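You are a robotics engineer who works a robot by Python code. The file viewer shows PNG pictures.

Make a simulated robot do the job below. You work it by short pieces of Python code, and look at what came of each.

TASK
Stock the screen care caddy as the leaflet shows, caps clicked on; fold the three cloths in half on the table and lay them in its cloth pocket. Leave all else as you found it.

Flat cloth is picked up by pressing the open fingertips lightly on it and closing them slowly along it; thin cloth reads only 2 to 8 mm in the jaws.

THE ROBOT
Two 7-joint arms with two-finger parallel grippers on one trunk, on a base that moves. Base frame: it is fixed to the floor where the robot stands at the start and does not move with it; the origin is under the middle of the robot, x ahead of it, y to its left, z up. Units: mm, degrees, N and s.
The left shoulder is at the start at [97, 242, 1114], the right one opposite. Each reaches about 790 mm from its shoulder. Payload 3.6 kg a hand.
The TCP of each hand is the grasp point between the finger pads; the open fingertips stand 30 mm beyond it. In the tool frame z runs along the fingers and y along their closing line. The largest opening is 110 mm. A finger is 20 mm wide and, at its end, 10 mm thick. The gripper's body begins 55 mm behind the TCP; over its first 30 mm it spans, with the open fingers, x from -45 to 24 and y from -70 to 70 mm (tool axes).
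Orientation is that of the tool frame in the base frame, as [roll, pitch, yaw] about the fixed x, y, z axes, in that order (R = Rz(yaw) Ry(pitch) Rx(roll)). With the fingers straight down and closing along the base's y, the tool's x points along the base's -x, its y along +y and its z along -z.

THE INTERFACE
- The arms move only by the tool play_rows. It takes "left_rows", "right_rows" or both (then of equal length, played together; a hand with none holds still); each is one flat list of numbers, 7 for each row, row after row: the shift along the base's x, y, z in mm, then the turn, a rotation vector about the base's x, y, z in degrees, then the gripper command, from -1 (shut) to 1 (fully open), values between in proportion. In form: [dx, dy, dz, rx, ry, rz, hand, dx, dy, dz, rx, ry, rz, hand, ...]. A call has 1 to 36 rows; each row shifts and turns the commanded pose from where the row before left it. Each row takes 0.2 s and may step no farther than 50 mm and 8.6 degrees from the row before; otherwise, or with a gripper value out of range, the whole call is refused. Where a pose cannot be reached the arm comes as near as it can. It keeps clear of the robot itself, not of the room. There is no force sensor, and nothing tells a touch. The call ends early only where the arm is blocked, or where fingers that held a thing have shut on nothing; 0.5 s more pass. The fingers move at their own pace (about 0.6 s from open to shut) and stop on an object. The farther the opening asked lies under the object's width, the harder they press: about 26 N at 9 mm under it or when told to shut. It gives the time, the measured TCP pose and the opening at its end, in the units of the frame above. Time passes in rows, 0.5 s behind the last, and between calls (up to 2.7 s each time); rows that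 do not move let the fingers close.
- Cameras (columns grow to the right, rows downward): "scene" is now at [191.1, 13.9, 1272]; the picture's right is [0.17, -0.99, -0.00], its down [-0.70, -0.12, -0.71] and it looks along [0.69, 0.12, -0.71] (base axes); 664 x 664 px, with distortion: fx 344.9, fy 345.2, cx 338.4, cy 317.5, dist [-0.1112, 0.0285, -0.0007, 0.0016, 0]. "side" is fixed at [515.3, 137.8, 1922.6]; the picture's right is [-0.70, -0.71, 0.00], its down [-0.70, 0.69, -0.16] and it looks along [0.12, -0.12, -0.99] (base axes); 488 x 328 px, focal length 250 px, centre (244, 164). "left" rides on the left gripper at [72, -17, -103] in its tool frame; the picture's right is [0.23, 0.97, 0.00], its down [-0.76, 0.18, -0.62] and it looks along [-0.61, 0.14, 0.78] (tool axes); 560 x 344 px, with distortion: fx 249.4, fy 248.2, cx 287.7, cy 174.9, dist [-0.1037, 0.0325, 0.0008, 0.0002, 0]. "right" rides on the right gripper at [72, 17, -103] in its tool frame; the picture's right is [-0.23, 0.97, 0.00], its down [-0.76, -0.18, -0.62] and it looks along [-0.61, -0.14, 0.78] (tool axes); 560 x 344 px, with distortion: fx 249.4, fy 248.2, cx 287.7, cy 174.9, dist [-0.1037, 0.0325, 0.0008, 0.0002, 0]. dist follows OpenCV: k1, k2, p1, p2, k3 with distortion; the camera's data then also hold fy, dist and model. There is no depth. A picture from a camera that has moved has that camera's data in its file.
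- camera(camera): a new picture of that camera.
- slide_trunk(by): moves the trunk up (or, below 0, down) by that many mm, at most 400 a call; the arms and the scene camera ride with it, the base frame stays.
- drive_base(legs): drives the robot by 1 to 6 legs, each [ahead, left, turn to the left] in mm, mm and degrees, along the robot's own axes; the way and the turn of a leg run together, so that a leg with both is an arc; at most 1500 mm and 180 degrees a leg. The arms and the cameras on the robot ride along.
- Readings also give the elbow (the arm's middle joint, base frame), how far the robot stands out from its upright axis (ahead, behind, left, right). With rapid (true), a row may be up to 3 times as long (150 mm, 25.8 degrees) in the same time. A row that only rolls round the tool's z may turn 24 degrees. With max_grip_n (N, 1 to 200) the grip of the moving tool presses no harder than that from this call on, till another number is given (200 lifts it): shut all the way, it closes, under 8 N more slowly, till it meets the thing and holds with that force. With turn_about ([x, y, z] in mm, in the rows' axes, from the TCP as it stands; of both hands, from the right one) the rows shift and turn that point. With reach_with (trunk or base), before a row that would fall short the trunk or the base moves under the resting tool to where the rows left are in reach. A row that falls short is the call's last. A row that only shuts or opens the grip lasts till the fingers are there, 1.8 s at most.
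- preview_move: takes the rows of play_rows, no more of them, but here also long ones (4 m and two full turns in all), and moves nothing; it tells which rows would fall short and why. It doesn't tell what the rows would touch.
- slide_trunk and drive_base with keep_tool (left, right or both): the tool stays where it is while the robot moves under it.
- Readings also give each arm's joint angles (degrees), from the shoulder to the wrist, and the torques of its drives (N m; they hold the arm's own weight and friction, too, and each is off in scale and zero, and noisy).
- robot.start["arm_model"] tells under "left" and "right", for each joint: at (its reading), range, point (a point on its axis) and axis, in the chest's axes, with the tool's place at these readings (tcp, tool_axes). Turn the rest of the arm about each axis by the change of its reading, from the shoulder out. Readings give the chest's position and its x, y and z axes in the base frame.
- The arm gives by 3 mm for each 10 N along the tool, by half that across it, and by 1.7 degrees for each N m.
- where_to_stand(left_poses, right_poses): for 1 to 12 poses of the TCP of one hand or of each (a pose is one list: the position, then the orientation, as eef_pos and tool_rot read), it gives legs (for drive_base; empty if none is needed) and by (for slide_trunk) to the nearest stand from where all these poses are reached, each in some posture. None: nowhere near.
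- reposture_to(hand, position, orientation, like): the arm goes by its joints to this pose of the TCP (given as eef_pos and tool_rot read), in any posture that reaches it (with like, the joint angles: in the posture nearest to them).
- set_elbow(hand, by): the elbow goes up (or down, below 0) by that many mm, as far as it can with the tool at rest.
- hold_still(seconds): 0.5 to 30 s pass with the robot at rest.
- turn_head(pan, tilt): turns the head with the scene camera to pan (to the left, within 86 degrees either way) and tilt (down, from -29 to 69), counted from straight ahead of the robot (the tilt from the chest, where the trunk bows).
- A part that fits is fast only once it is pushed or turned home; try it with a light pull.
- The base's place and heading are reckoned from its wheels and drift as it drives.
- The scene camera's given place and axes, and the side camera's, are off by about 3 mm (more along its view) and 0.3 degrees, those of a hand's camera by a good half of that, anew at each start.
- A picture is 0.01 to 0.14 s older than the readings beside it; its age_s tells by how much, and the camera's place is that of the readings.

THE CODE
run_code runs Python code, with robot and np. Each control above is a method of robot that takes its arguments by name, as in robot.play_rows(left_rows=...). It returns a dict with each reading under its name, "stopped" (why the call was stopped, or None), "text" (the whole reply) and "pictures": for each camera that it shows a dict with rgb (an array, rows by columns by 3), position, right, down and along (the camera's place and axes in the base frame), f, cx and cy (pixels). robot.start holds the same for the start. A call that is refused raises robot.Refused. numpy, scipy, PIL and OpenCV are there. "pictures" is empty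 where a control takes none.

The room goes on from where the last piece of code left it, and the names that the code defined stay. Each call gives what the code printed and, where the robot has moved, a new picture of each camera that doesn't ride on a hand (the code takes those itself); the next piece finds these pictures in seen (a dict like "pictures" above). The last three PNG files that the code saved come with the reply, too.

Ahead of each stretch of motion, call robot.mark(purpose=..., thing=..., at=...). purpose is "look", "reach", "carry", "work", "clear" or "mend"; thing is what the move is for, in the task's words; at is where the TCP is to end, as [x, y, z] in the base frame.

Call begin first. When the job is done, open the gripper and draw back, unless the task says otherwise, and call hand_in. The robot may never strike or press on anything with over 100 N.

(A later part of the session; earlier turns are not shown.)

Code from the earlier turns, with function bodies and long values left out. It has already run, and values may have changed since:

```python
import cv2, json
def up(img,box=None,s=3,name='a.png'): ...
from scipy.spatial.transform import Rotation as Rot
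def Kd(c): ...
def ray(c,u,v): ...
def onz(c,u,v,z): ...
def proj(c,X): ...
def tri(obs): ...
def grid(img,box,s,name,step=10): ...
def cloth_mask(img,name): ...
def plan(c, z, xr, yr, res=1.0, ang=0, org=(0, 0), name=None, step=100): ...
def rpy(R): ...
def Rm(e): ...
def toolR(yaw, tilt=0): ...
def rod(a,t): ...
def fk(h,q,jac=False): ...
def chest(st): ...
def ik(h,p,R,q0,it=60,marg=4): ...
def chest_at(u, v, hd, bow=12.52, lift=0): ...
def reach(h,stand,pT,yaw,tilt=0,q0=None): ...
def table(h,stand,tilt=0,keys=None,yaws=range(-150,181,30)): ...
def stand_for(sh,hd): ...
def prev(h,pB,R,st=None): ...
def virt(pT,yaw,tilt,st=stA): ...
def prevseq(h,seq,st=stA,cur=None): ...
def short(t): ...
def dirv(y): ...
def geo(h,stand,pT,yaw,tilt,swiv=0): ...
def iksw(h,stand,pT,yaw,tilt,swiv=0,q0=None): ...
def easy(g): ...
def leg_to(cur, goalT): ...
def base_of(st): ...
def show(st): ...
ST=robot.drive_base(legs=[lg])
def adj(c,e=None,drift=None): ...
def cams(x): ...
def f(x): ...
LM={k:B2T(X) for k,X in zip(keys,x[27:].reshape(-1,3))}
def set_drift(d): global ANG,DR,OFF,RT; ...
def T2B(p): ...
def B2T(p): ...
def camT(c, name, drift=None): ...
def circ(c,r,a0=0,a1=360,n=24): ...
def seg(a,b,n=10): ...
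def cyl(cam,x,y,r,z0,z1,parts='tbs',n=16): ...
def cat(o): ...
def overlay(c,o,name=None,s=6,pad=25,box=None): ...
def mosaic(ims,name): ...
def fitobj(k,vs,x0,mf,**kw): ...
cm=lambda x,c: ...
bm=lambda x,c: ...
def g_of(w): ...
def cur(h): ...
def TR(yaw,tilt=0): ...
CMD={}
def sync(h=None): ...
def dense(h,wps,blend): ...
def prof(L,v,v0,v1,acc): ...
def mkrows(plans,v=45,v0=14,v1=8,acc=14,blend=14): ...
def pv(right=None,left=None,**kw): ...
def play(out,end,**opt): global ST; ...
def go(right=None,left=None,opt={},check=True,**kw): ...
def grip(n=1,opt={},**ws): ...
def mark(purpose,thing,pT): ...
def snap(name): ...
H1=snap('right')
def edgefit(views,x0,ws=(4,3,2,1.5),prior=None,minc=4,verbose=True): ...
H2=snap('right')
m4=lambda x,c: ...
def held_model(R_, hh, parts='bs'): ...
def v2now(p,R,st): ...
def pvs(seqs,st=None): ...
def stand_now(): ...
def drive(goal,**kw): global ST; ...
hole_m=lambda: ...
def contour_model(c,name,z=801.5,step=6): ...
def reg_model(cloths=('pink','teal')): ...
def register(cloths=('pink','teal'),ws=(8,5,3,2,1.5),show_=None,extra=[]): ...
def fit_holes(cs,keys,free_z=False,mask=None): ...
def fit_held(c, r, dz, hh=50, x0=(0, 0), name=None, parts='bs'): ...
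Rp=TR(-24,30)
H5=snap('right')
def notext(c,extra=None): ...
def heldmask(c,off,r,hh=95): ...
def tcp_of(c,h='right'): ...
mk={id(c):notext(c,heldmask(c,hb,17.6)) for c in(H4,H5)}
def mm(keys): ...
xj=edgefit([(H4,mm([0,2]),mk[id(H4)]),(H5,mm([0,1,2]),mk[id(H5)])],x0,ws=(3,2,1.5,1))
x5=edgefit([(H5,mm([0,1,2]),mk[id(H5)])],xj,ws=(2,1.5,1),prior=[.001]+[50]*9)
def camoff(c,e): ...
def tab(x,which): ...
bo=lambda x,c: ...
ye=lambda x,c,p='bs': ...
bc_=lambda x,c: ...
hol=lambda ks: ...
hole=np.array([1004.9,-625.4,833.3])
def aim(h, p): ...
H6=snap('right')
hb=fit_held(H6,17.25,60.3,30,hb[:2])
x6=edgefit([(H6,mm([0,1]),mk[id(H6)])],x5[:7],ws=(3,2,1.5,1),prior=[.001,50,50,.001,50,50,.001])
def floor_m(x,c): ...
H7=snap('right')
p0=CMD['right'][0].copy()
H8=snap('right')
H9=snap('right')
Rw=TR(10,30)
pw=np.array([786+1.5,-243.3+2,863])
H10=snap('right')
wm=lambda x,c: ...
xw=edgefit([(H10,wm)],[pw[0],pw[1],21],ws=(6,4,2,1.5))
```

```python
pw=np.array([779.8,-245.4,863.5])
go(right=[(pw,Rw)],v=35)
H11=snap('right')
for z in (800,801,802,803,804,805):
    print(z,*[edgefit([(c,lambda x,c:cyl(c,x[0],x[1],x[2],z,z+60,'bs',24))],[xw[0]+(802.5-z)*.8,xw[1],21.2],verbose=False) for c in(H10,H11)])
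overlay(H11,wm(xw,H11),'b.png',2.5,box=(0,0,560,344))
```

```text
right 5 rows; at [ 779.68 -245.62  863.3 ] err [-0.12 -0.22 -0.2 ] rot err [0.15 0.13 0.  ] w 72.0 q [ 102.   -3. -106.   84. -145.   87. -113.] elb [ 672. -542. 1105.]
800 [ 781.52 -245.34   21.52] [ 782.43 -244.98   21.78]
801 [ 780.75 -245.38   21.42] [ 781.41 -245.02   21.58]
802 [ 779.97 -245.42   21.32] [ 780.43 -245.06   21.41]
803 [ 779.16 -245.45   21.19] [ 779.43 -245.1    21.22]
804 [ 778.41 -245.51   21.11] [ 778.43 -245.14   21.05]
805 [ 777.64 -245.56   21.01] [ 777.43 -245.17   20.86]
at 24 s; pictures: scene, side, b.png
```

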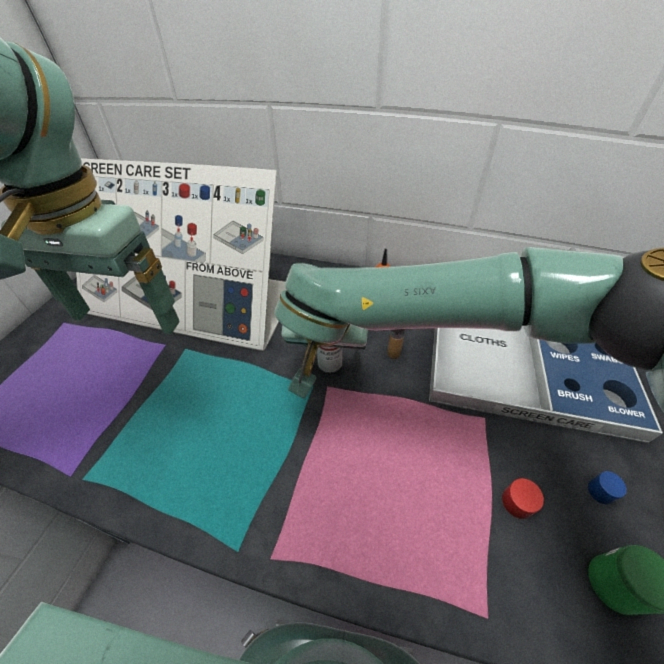

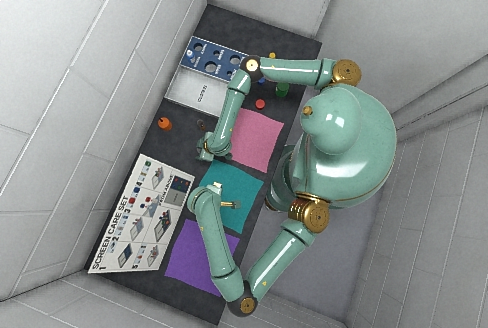

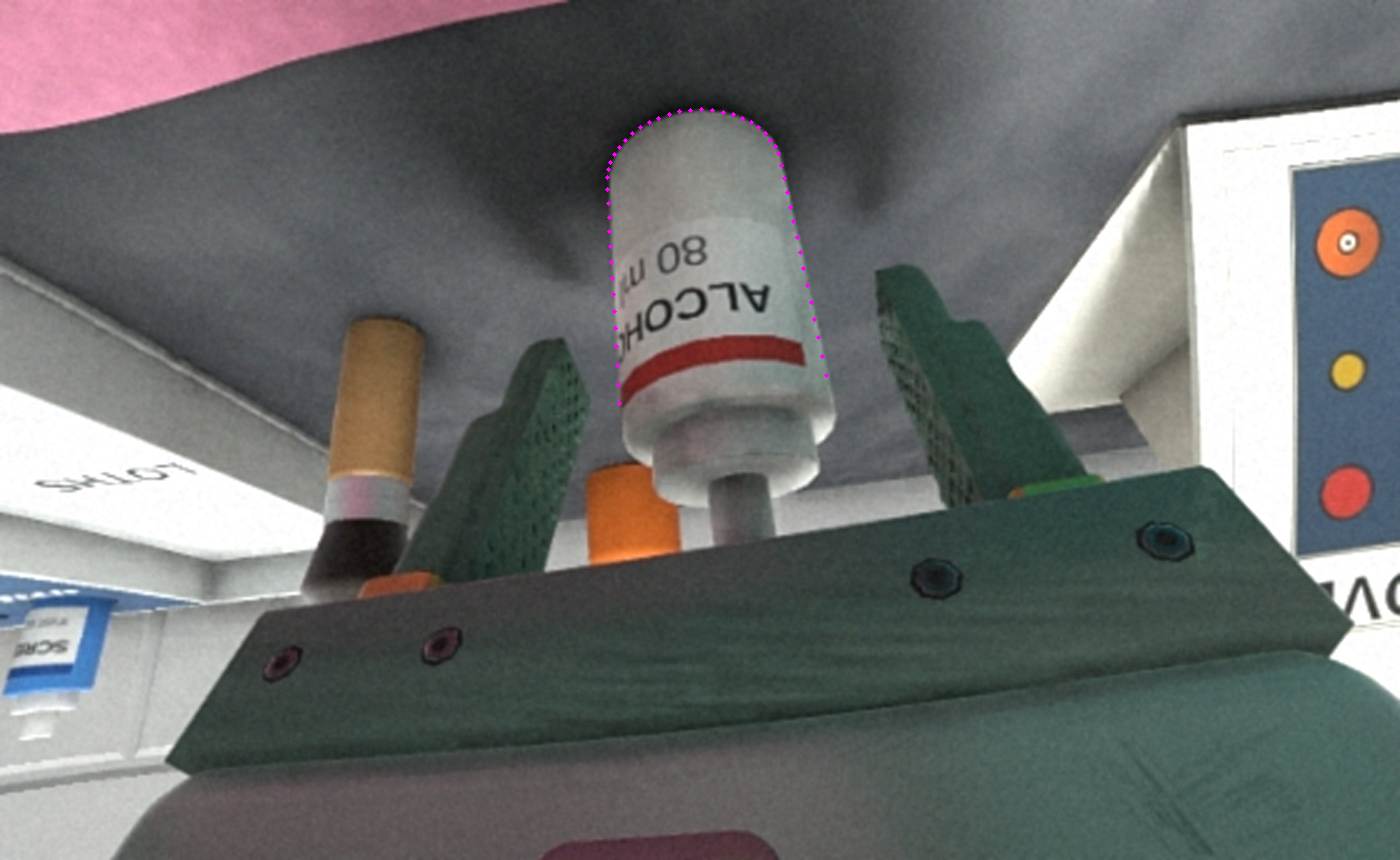

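```python
grip(right=-1)
H12=snap('right');hw_=fit_held(H12,21.15,60.2,30)
Rp=TR(-18,30)
holeA=np.array([1006.8,-701.4,833.3])
mark('carry','white alcohol spray bottle',holeA+[0,0,33])
p0=CMD['right'][0]
go(right=[(p0+[0,0,70],None),([815,-340,972],TR(5,30)),([965,-685,965],Rp),(holeA+[0,0,60.2+26],Rp)],v0=10)
H13=snap('right');H13['tcp']=cur('right')[0]
hw_=fit_held(H13,21.15,60.2,30,hw_[:2])
def hole_fit(c,hole,r,off,rh,others=[],name='b.png',ws=(5,3,2,1.5,1)):
    m=notext(c,heldmask(c,off,rh));mf=lambda x,c:[circ([x[0],x[1],hole[2]],r,n=64)]
    x=edgefit([(c,mf,m)],hole[:2],ws=ws);b=c['tcp']+off
    print('hole',x,'held bottom',b,'diff',x-b[:2])
    if name: overlay(c,mf(x,c)+cyl(c,b[0],b[1],rh,b[2],b[2]+30,'bs'),name,5,pad=40)
    return np.r_[x,hole[2]]
holeA=hole_fit(H13,holeA,22.27,hw_,21.15)
```

```text
right 1 rows; at [ 779.98 -245.43  863.6 ] err [ 0.18 -0.03  0.1 ] rot err [0.07 0.11 0.05] w 41.0 q [ 102.   -4. -106.   84. -145.   87. -113.] elb [ 673. -541. 1105.]
held off [-0.79 -0.16] along/across -0.8035743559064212 -0.023298210711394162
right 17 rows; at [1006.82 -701.96  919.2 ] err [ 0.02 -0.56 -0.3 ] rot err [-0.13  0.15 -0.1 ] w 41.0 q [ 105.   39. -102.   59. -126.   72. -150.] elb [ 645. -765. 1120.]
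held off [-0.67  0.02] along/across -0.6468383980233756 -0.18689186278090905
  n 40 inl 40 med 0.18
hole [1006.29 -699.93] held bottom [1006.14 -701.94  859.  ] diff [0.15 2.01]
at 28 s; pictures: scene, side, b.png
```

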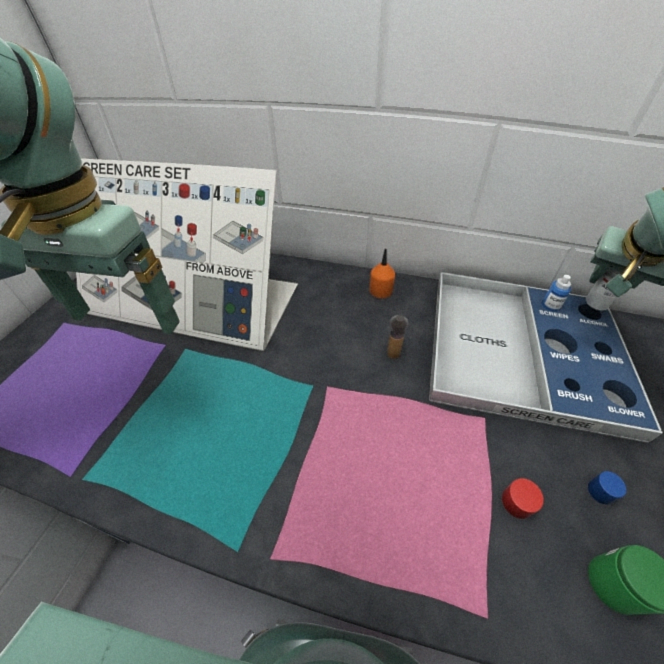

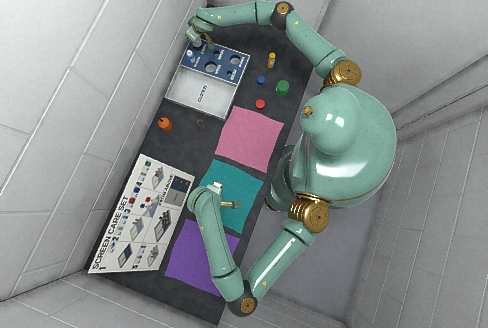

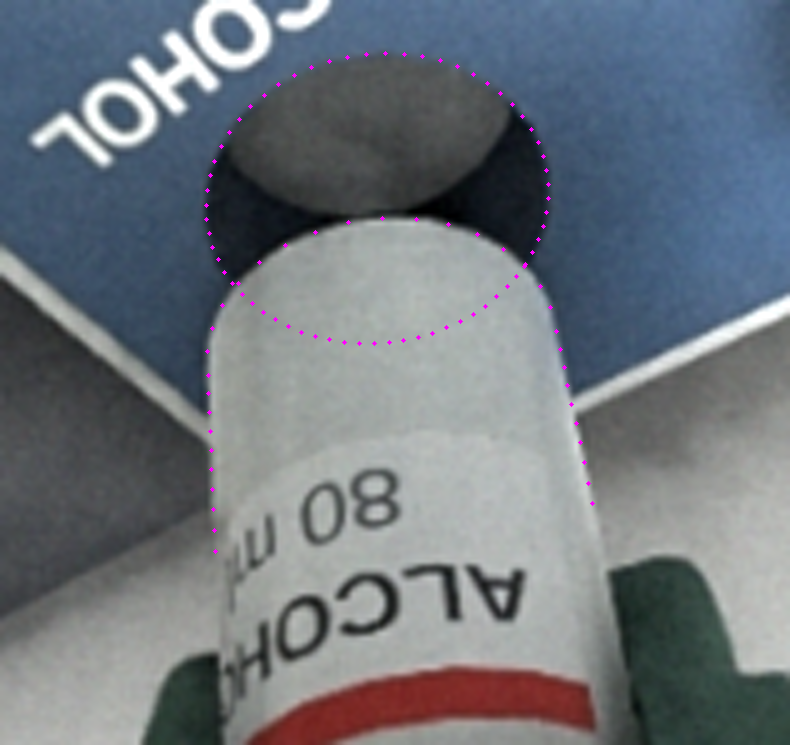

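```python
def nudge(d,**kw): return go(right=[(CMD['right'][0]+d,None)],check=False,**kw)
b=H13['tcp']+hw_
nudge(holeA+[0,0,4]-b,v=14,v0=8,v1=6)
H14=snap('right');H14['tcp']=cur('right')[0]
hw_=fit_held(H14,21.15,60.2,30,hw_[:2])
holeA=hole_fit(H14,holeA,22.27,hw_,21.15,ws=(3,2,1.5,1))
```

```text
right 3 rows; at [1007.73 -699.09  897.5 ] err [ 0.78  0.3  -0.3 ] rot err [-0.13  0.15 -0.2 ] w 41.0 q [ 103.   38. -102.   58. -126.   70. -148.] elb [ 646. -762. 1109.]
held off [-0.72 -0.04] along/across -0.6685061655546112 -0.2656085127017221
  n 26 inl 26 med 0.09
hole [1006.43 -700.34] held bottom [1007.01 -699.13  837.3 ] diff [-0.58 -1.21]
at 29 s; pictures: scene, side, b.png
```

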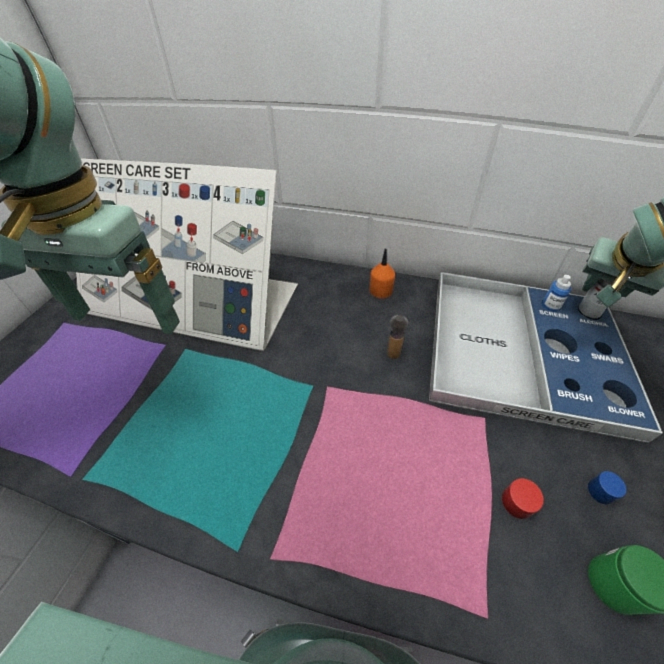

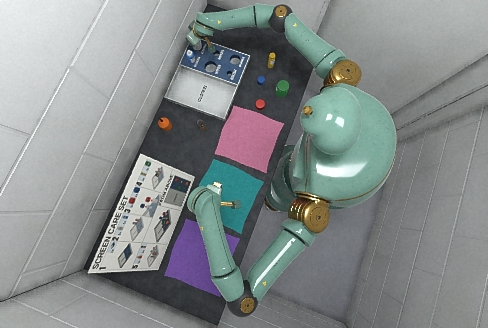

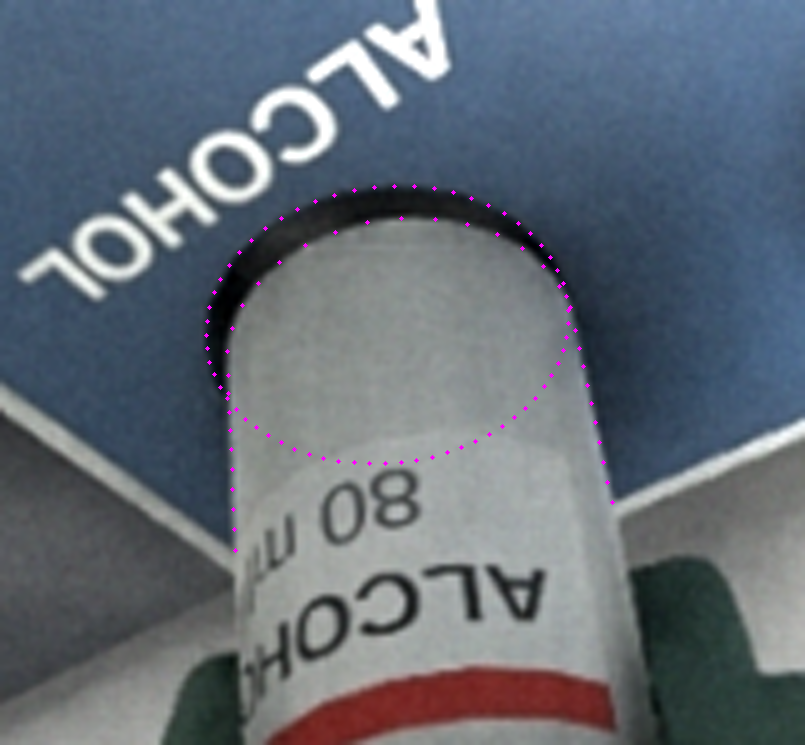

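```python
p0=CMD['right'][0].copy();d=np.array([-0.45,-1.0,0])
go(right=[(p0+d+[0,0,-1],None),(p0+d+[0,0,-11],None)],v=5,v0=3,v1=4,acc=2,blend=0,check=False)
print(ST['right_joint torques'])
H15=snap('right');up(H15,(150,0,400,220),4,'b.png')
```

```text
right 3 rows; at [1006.48 -700.73  886.3 ] err [-0.02 -0.34 -0.5 ] rot err [-0.13  0.15 -0.2 ] w 41.0 q [ 102.   38. -102.   58. -126.   69. -148.] elb [ 647. -762. 1104.]
[18.67, 1.03, 5.63, -0.45, -0.33, -0.48, 0.04]
at 30 s; pictures: scene, side, b.png
```

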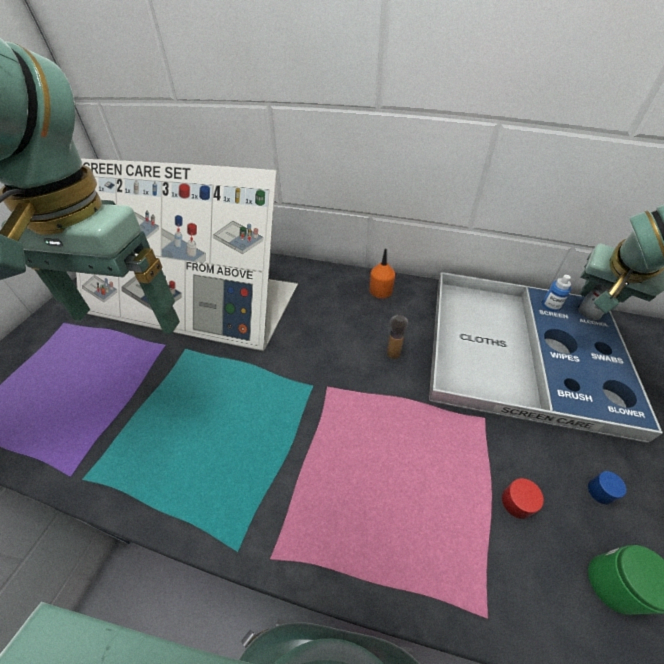

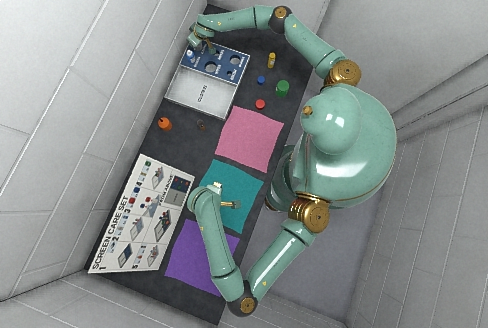

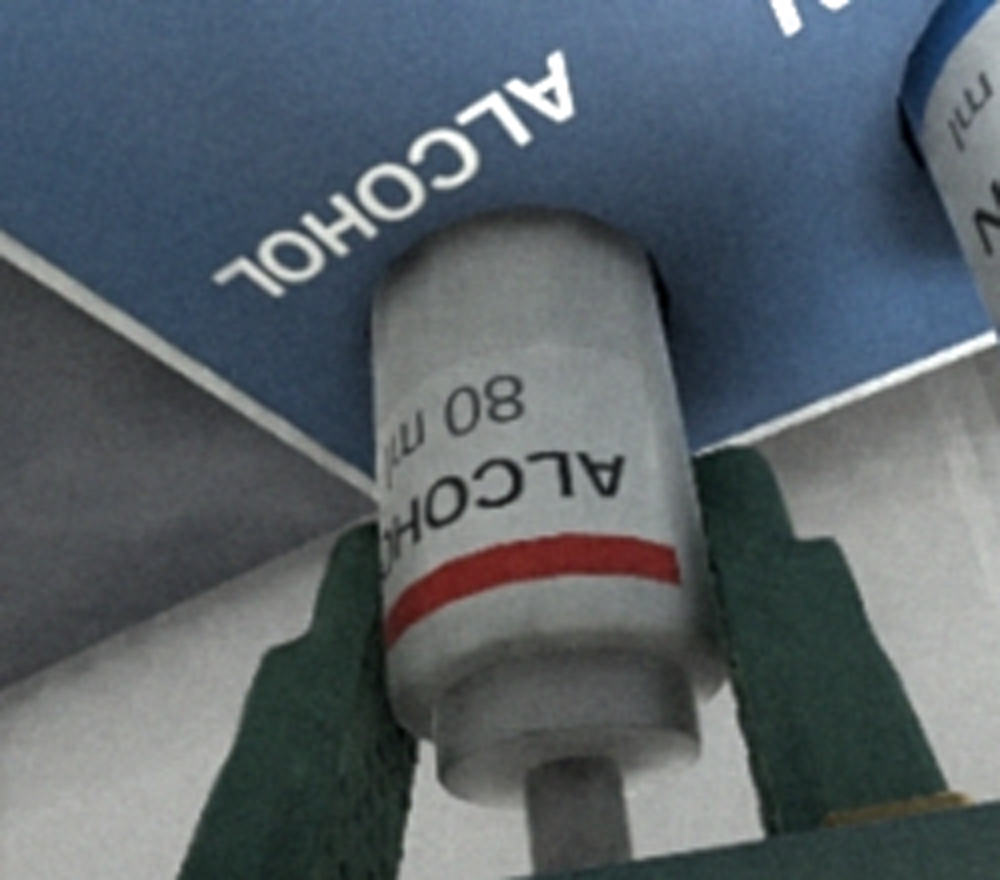

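```python
def zat(c,xy,r,u,v,near=True):
    # height of a pixel that lies on the near (or far) side of a cylinder of radius r about xy
    o,d=ray(c,u,v);a=d[:2]@d[:2];b=2*d[:2]@(o[:2]-xy);cc=(o[:2]-xy)@(o[:2]-xy)-r*r
    t=(-b+(-1 if near else 1)*np.sqrt(max(0,b*b-4*a*cc)))/(2*a);return (o+t*d)[2]
xy=np.array([779.1,-245.3]);z0=803.3
tm=lambda x,c:cyl(c,*xy,x[0],z0+x[1],z0+x[2],'bs',16)+cyl(c,*xy,x[0],0,z0+x[2],'f',16)
ims=[]
xc=edgefit([(H10,lambda x,c:cyl(c,*xy,x[0],z0+x[1],z0+x[2],'bf',16)),(H11,tm)],[16.5,66,77],ws=(5,3,2));print('white collar r,z0,z1',xc)
xn=edgefit([(H10,lambda x,c:cyl(c,*xy,x[0],0,z0+x[1],'k',16)),(H11,lambda x,c:cyl(c,*xy,x[0],z0+78,z0+88,'s',16))],[6.5,93],ws=(4,3,2));print('nozzle',xn)
ims.append(overlay(H11,tm(xc,H11),None,5));ims.append(overlay(H10,tm(xc,H10)+cyl(H10,*xy,xn[0],0,z0+xn[1],'t',8),None,6))
xy=np.array([518.8,-804.5]);z0=802.3
xc2=edgefit([(H1,tm),(H2,tm)],[12.5,71,82],ws=(5,3,2));print('blue collar',xc2)
xn2=edgefit([(H1,lambda x,c:cyl(c,*xy,x[0],0,z0+x[1],'t',16))],[6.5,97],ws=(4,3,2));print('nozzle',xn2)
ims.append(overlay(H1,tm(xc2,H1)+cyl(H1,*xy,xn2[0],0,z0+xn2[1],'t',8),None,6))
mosaic(ims,'a.png')
pA=np.array([1006.5,-700.4,866.5]);ret=[(pA,Rp),(pA-100*Rp[:,2],Rp)]
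for k,c in (('red',[625,-544,836.5]),('blue',[663,-659,836.5])):
  for y in (-30,-45,-60,-75,-90,-105):
    R_=TR(y,30);g=np.array(c)-9.5*dirv(y)
    s=ret+[(g+[25,0,70],R_),(g,R_),(g+[20,0,60],R_),([850,-650,950],TR((y-20)/2,30)),([995,-690,940],Rp),([995,-690,900],Rp)]
    gg=geo('right',tuple(stand_now()),B2T(T2B(g)),y,30);g2=geo('right',tuple(stand_now()),g+[25,0,70],y,30)
    print(k,y,pvs({'right':s}),*[None if q is None else np.array([q['d'],q['ab'],q['bend']]).round() for q in(gg,g2)])
```

```text
n 80 inl 47 med 0.49
white collar r,z0,z1 [16.24 68.39 77.76]
  n 36 inl 36 med 0.24
nozzle [ 5.87 89.91]
  n 88 inl 53 med 0.59
blue collar [11.9  71.24 79.78]
  n 31 inl 24 med 0.22
nozzle [ 6.74 97.82]
red -30 row 3, 4, 5 (row 3: joint 4 at its end ; short by 20.0 mm and 1.0 degrees None None
red -45 ok [260.  28. 108.] [258.  30. 113.]
red -60 ok [285.  26. 110.] [285.  28. 115.]
red -75 ok [309.  25. 110.] [311.  26. 116.]
red -90 ok [332.  25. 110.] [336.  26. 116.]
red -105 ok [351.  26. 109.] [357.  27. 116.]
blue -30 row 3, 4, 5 (row 3: joint 4 at its end ; short by 11.0 mm and 0.0 degrees None None
blue -45 ok [250.  58.  99.] [251.  58. 103.]
blue -60 ok [271.  53. 104.] [275.  54. 109.]
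blue -75 ok [296.  50. 108.] [301.  50. 112.]
blue -90 ok [321.  48. 109.] [328.  48. 115.]
blue -105 ok [346.  47. 110.] [354.  47. 116.]
at 30 s; pictures: scene, side, a.png
```

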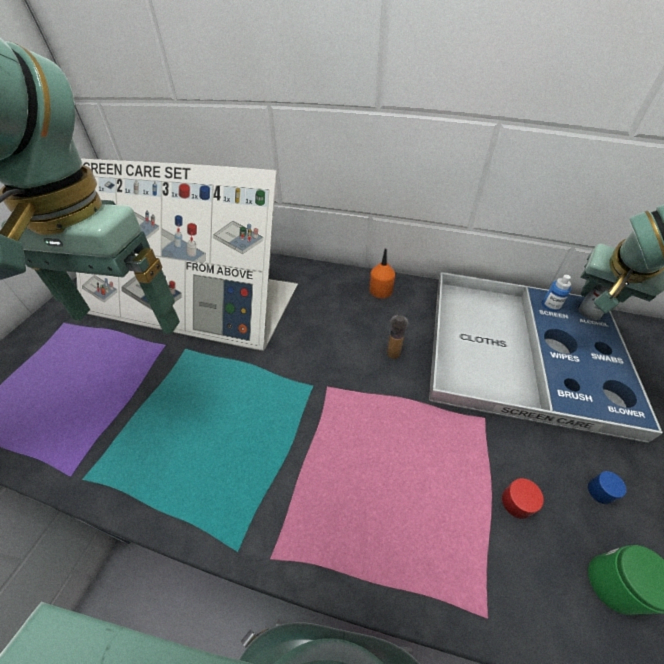

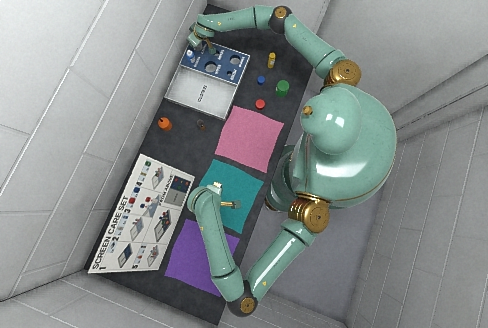

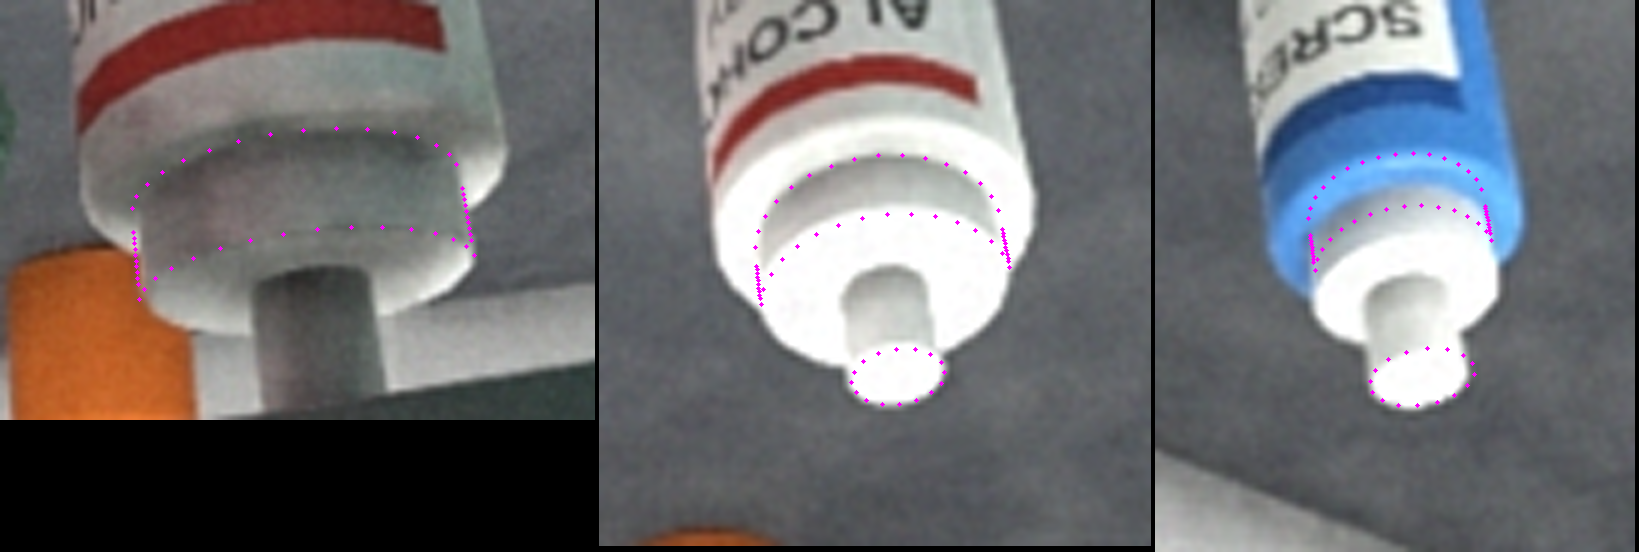

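```python
nudge(np.array([0.1,0.2,-19.9]),v=9,v0=8,v1=4)
pW_rel=cur('right')[0]
mark('clear','white alcohol spray bottle',CMD['right'][0]-100*Rp[:,2])
grip(right=g_of(54))
H16=snap('right')
Rc=TR(-72,30);gc=np.array([625,-543,837])-9.5*dirv(-72)
mark('reach','red cap',gc)
go(right=[(CMD['right'][0]-100*Rp[:,2],None),([760,-570,945],TR(-55,30),g_of(70)),(gc+[8,0,0]-62*Rc[:,2],Rc)])
H17=snap('right')
capm=lambda z0:(lambda x,c:cyl(c,x[0],x[1],x[2],z0,z0+x[3],'tbs',20))
xr=edgefit([(H17,capm(802.5))],[625,-543,21,27.4],ws=(8,5,3,2,1.5));print(xr)
up(H16,(150,0,400,220),3,'a.png')
overlay(H17,capm(802.5)(xr,H17),'b.png',2.5,box=(0,0,560,344))
```

```text
right 3 rows; at [1006.68 -700.27  868.7 ] err [ 0.08 -0.08  1.8 ] rot err [ 0.03  0.1  -0.2 ] w 41.0 q [ 100.   38. -102.   56. -126.   66. -146.] elb [ 648. -759. 1094.]
right 1 rows; at [1006.43 -700.6   866.5 ] err [-0.17 -0.41 -0.4 ] rot err [ 0.03  0.1  -0.2 ] w 54.0 q [  99.   38. -102.   56. -126.   66. -146.] elb [ 648. -759. 1093.]
right 14 rows; at [ 620.46 -504.89  890.2 ] err [-0.03 -0.41 -0.49] rot err [-0.12  0.05 -0.25] w 71.0 q [ 108.   22. -108.  130. -142.  132.  -43.] elb [ 675. -680. 1134.]
  n 83 inl 82 med 0.14
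[ 624.84 -548.83   21.01   28.52]
at 35 s; pictures: scene, side, a.png, b.png
```

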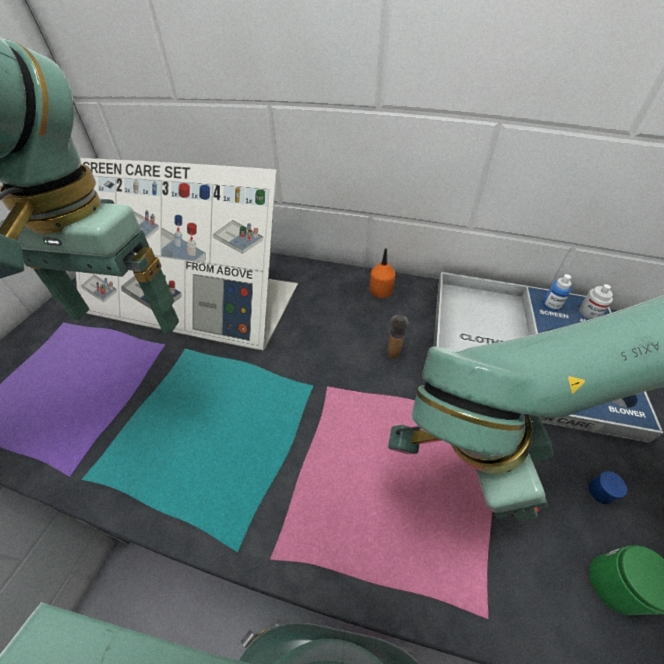

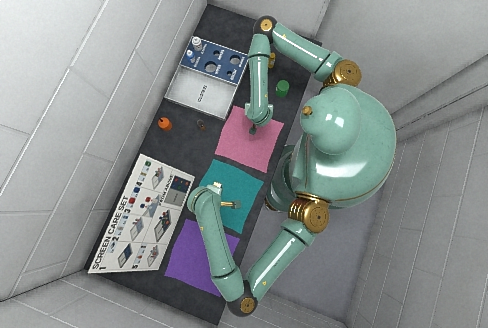

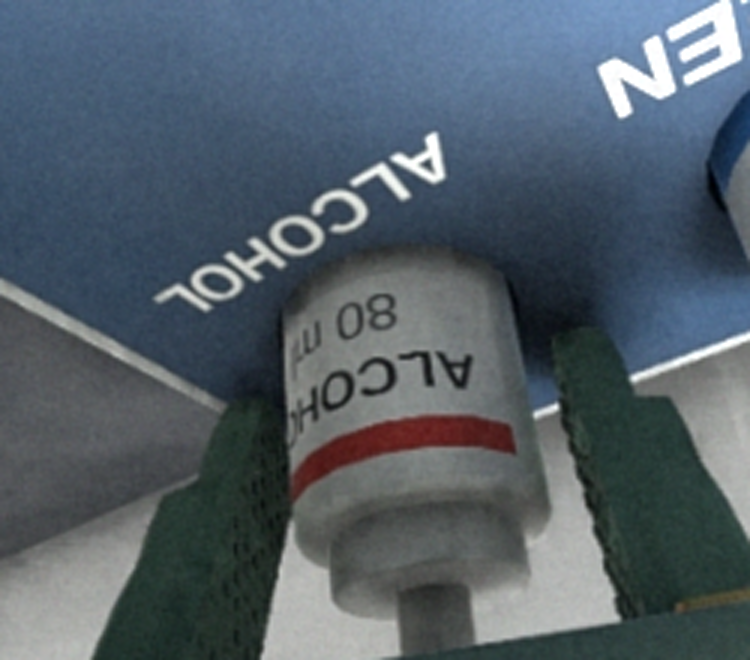

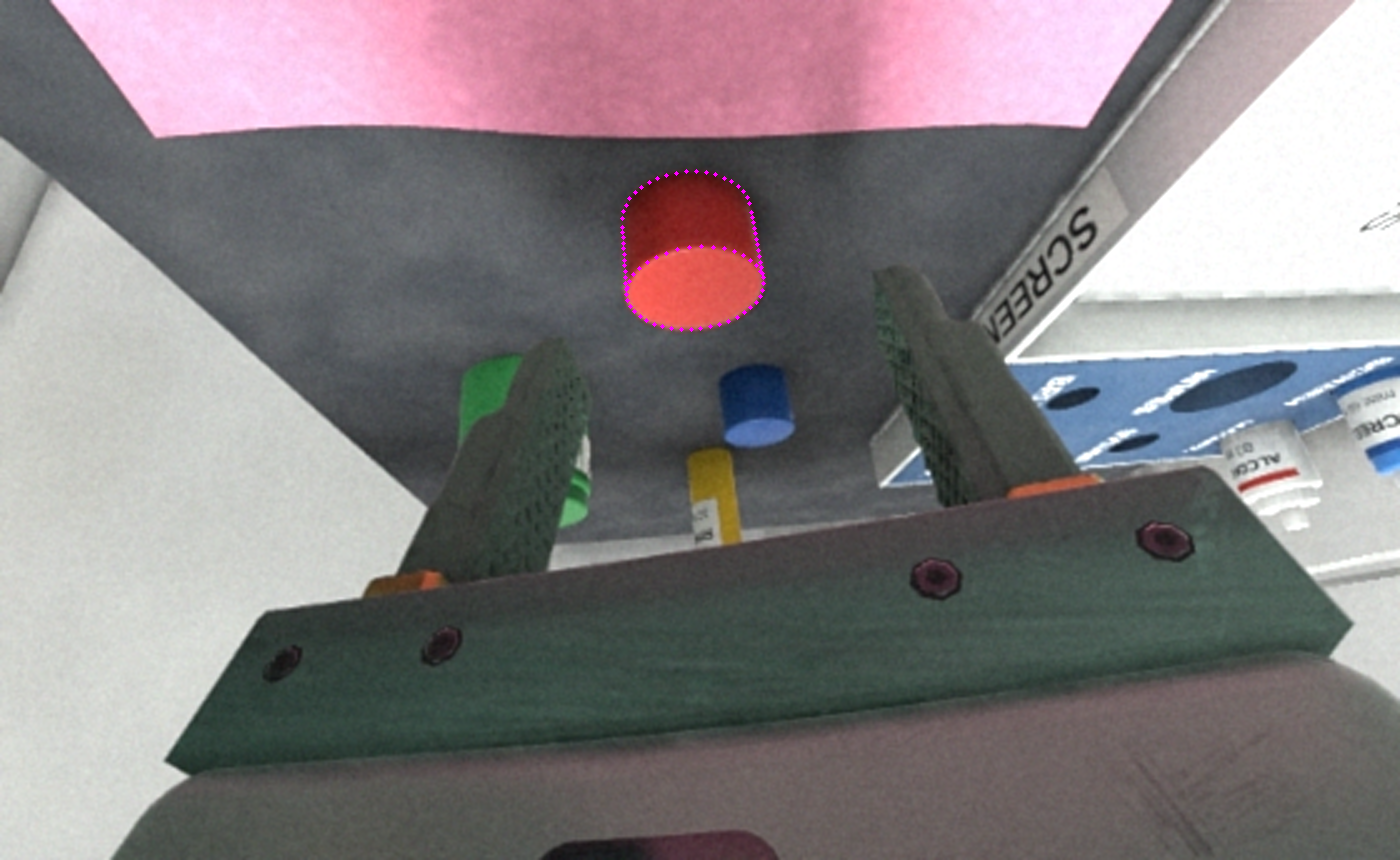

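```python
print('pink edge length',np.linalg.norm(onz(H17,62,54.6,804)-onz(H17,434.5,50.3,804)),np.linalg.norm(LM['pinkFR']-LM['pinkNR']))
gc=np.r_[xr[:2],837]-9.5*dirv(-72)
go(right=[(gc,Rc)],v=25)
H18=snap('right')
for z in (800,801,802,803,804,805):
    print(z,*[edgefit([(c,capm(z))],[xr[0],xr[1]+(z-802.5),21,28.3],verbose=False,ws=(5,3,2,1.5)) for c in(H17,H18)])
overlay(H18,capm(802.5)(xr,H18),'b.png',2.5,box=(0,0,560,344))
```

```text
pink edge length 254.8644385429565 252.90762215242913
right 4 rows; at [ 622.21 -540.27  837.3 ] err [ 0.3  -0.48  0.3 ] rot err [ 0.04  0.2  -0.1 ] w 71.0 q [ 103.   28. -116.  132. -149.  126.  -40.] elb [ 667. -711. 1104.]
800 [ 625.24 -551.6    21.38   29.02] [ 625.12 -551.21   21.32   29.9 ]
801 [ 625.08 -550.49   21.24   28.82] [ 624.88 -549.86   21.09   29.58]
802 [ 624.92 -549.38   21.09   28.62] [ 624.65 -548.5    20.85   29.25]
803 [ 624.76 -548.27   20.94   28.42] [ 624.42 -547.15   20.62   28.92]
804 [ 624.6  -547.16   20.79   28.22] [ 624.18 -545.79   20.39   28.59]
805 [ 624.44 -546.05   20.64   28.02] [ 623.95 -544.43   20.15   28.27]
at 36 s; pictures: scene, side, b.png
```

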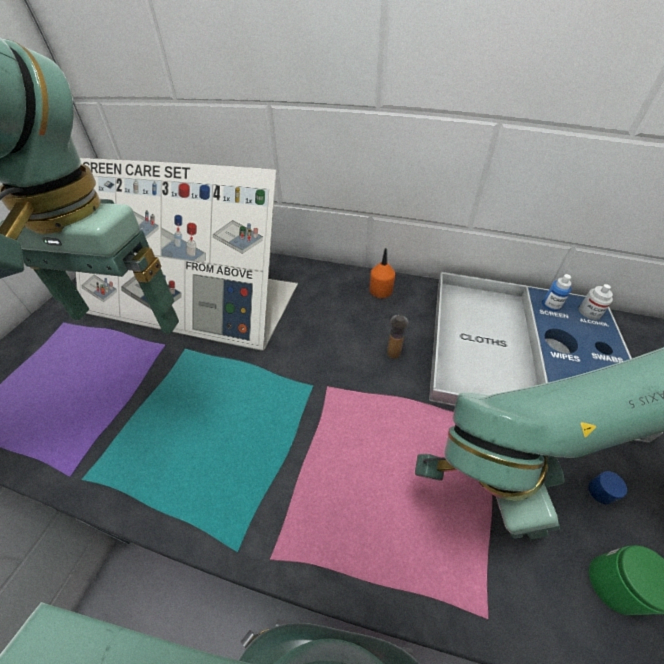

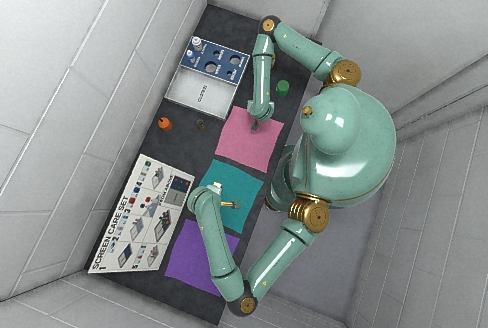

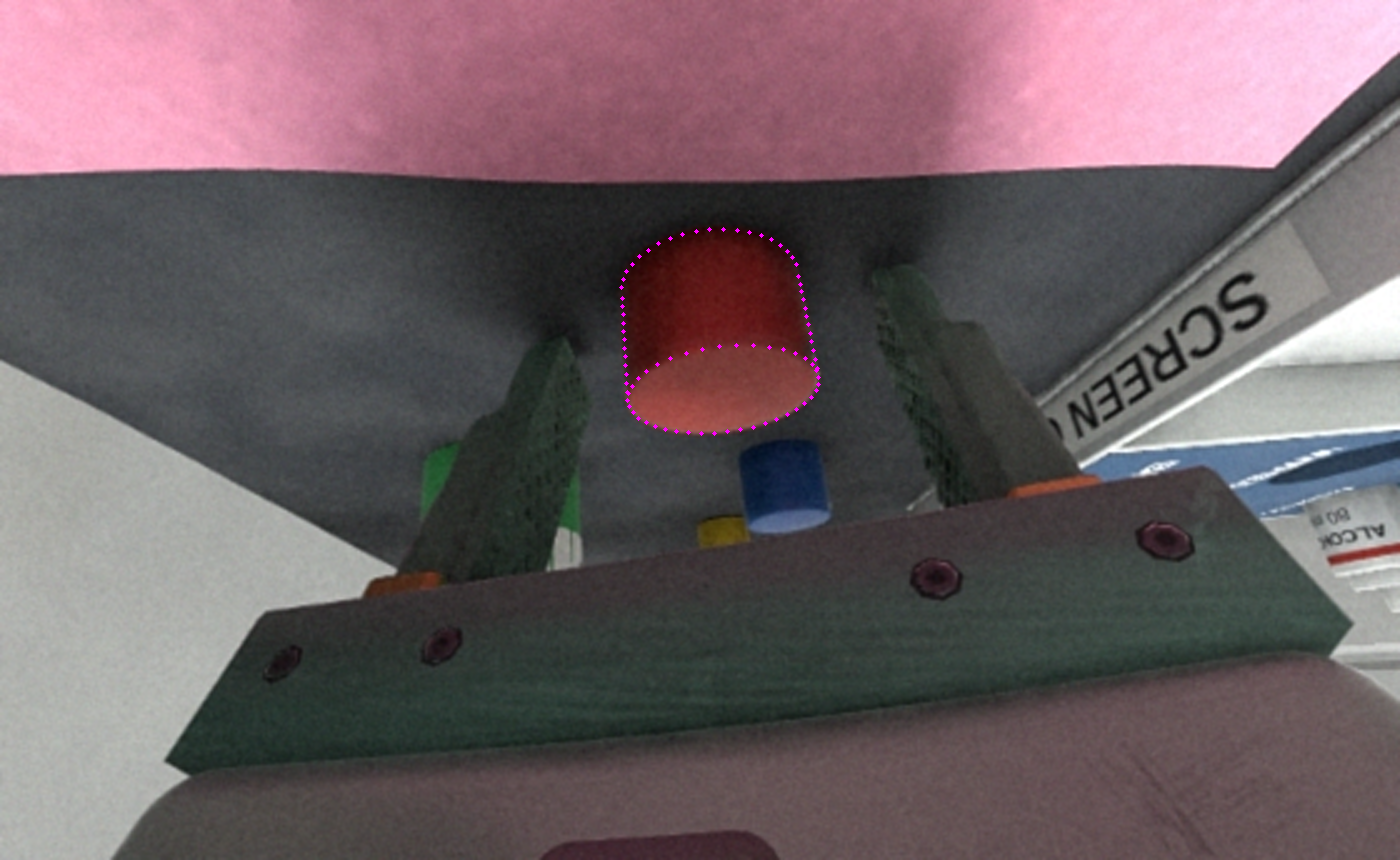

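```python
grip(right=-1)
H19=snap('right');p,R=cur('right')
def fit_cap(c,r,x0,name=None):
    # held cap of known radius: bottom centre relative to TCP and height
    p,R=cur('right');m=lambda x,c:cyl(c,p[0]+x[0],p[1]+x[1],r,p[2]+x[2],p[2]+x[2]+x[3],'tb',24)
    x=edgefit([(c,m)],x0,ws=(3,2,1.5,1));yaw=np.degrees(np.arctan2(-R[0,1],R[1,1]))
    print('cap off',x,'along/across',x[:2]@dirv(yaw)[:2],x[:2]@dirv(yaw+90)[:2])
    if name: overlay(c,m(x,c),name,5)
    return x
xc_=fit_cap(H19,21.0,np.r_[624.8-p[0],-549.3-p[1],801.4-p[2],29.4])
al=xc_[:2]@dirv(-72)[:2]
tW=np.array([1006.0,-700.5,0])
mark('carry','red cap',tW-al*dirv(-18)+[0,0,910])
p0=CMD['right'][0]
go(right=[(p0+[8,5,55],None),([800,-600,945],TR(-45,30)),(tW-al*dirv(-18)+[0,0,946],Rp)],v0=10)
H20=snap('right');H20['tcp']=cur('right')[0]
xc_=fit_cap(H20,21.0,np.r_[(al*dirv(-18))[:2],xc_[2:]])
up(H20,None,2.5,'b.png')
```

```text
right 1 rows; at [ 621.76 -540.29  837.4 ] err [-0.15 -0.5   0.4 ] rot err [ 0.1   0.03 -0.1 ] w 40.6 q [ 103.   28. -116.  132. -149.  126.  -40.] elb [ 668. -710. 1104.]
  n 72 inl 72 med 0.21
cap off [  3.68 -10.62 -36.98  30.54] along/across 11.237449488413642 0.23948541834058829
right 14 rows; at [ 995.48 -697.95  946.3 ] err [ 0.17 -0.93  0.3 ] rot err [-0.05  0.12 -0.05] w 40.6 q [ 113.   40. -111.   65. -121.   72. -147.] elb [ 638. -774. 1149.]
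  n 70 inl 67 med 0.22
cap off [ 10.92  -4.14 -37.67  30.86] along/across 11.668811548590655 -0.5545582021341344
at 41 s; pictures: scene, side, b.png
```

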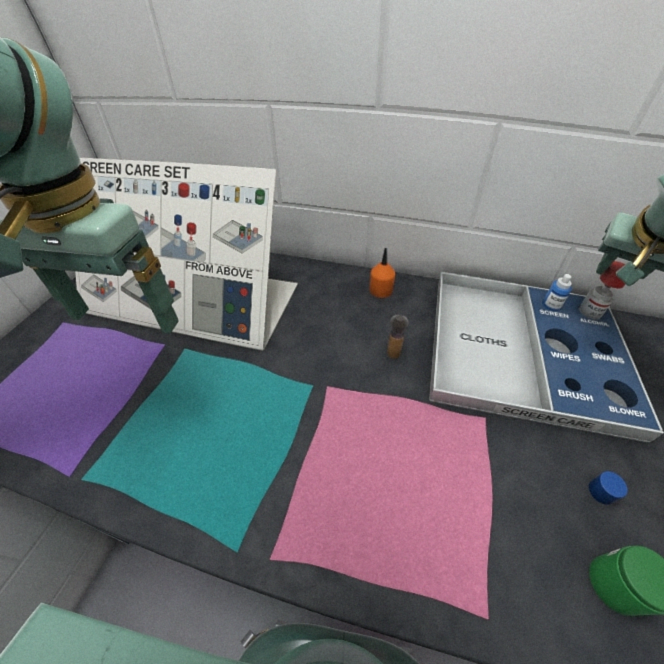

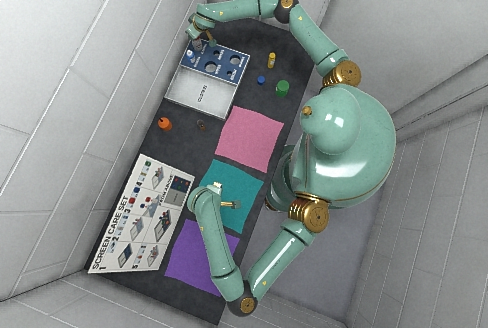

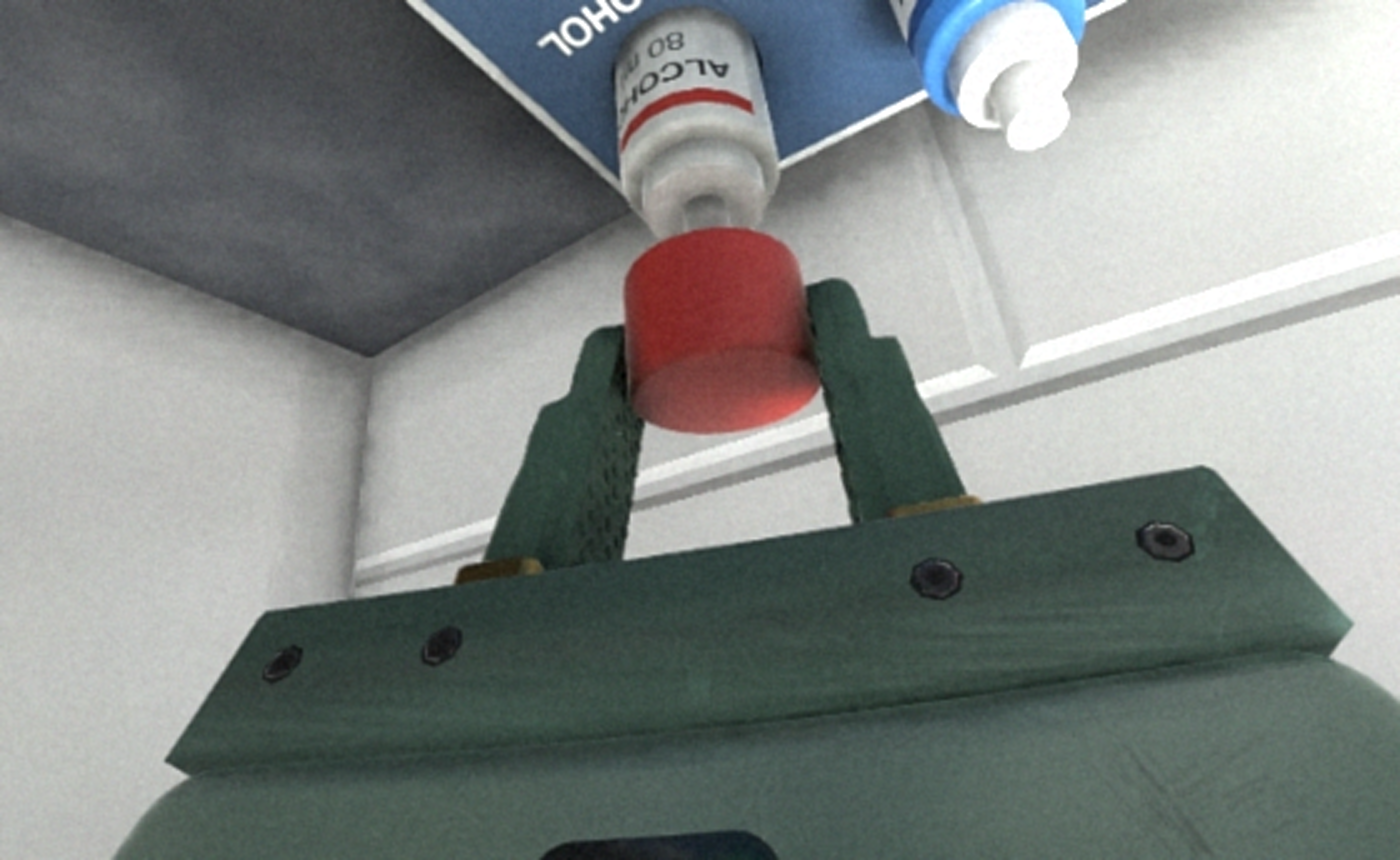

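```python
for c in(H18,H19,H20):
    if 'tcp' not in c: c['tcp']=tcp_of(c)
ims=[]
def capfull(c,r,x0,yaw):
    p=c['tcp'];d=dirv(yaw);e=dirv(yaw+90)
    def m(x,c):
        b=p+x[0]*d+x[1]*e+[0,0,x[2]];Q=Rot.from_rotvec(np.radians(x[4]*e+x[5]*d)).as_matrix()
        cc=dict(c);cc['position']=Q.T@(c['position']-b)
        return [(a@Q.T+b,t@Q.T) for a,t in cyl(cc,0,0,r,0,x[3],'tbs',24)]
    x=edgefit([(c,m)],x0,ws=(3,2,1.5,1));print(x);ims.append(overlay(c,m(x,c),None,5,pad=8));return x
for c,y in((H18,-72),(H19,-72),(H20,-18)): capfull(c,20.85,[9.5,0,-36,29.5,0,0],y)
mosaic(ims,'a.png')
def bottle_top(r,rc,sh):
    return lambda x,c:cyl(c,x[0],x[1],r,838,x[2]+sh-5,'s',24)+cyl(c,x[0],x[1],rc,x[2]+sh,x[2]+sh+9.4,'bs',20)
bt=bottle_top(21.1,16.0,68.4)
xt=edgefit([(H20,bt)],[1006,-700.5,807],ws=(4,3,2,1.5),prior=[50,50,.01]);print(xt)
xt2=edgefit([(H20,bt),(H16,bt)],[1006,-700.5,807],ws=(4,3,2,1.5));print(xt2)
mh=lambda x,c:[circ([x[0],x[1],833.3],22.27,*(162+np.array([-100,100])),30)]
print('hole',edgefit([(H20,mh,notext(H20))],[1006.4,-700.3],ws=(3,2,1.5)))
mosaic([overlay(H20,bt(xt,H20)+mh([1006.4,-700.3],0),None,7,pad=12),overlay(H16,bt(xt2,H16),None,5)],'b.png')
```

```text
n 99 inl 99 med 0.19
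[  7.09   0.38 -34.27  28.74   0.49  -0.26]
  n 98 inl 96 med 0.22
[  6.63   1.13 -33.5   28.89   1.13   0.66]
  n 98 inl 93 med 0.25
[  7.21   0.18 -33.9   28.92   0.52   1.42]
  n 72 inl 59 med 0.26
[1004.16 -700.13  807.  ]
  n 133 inl 85 med 0.56
[1003.52 -699.53  807.91]
  n 30 inl 27 med 0.31
hole [1009.24 -702.53]
at 41 s; pictures: a.png, b.png
```

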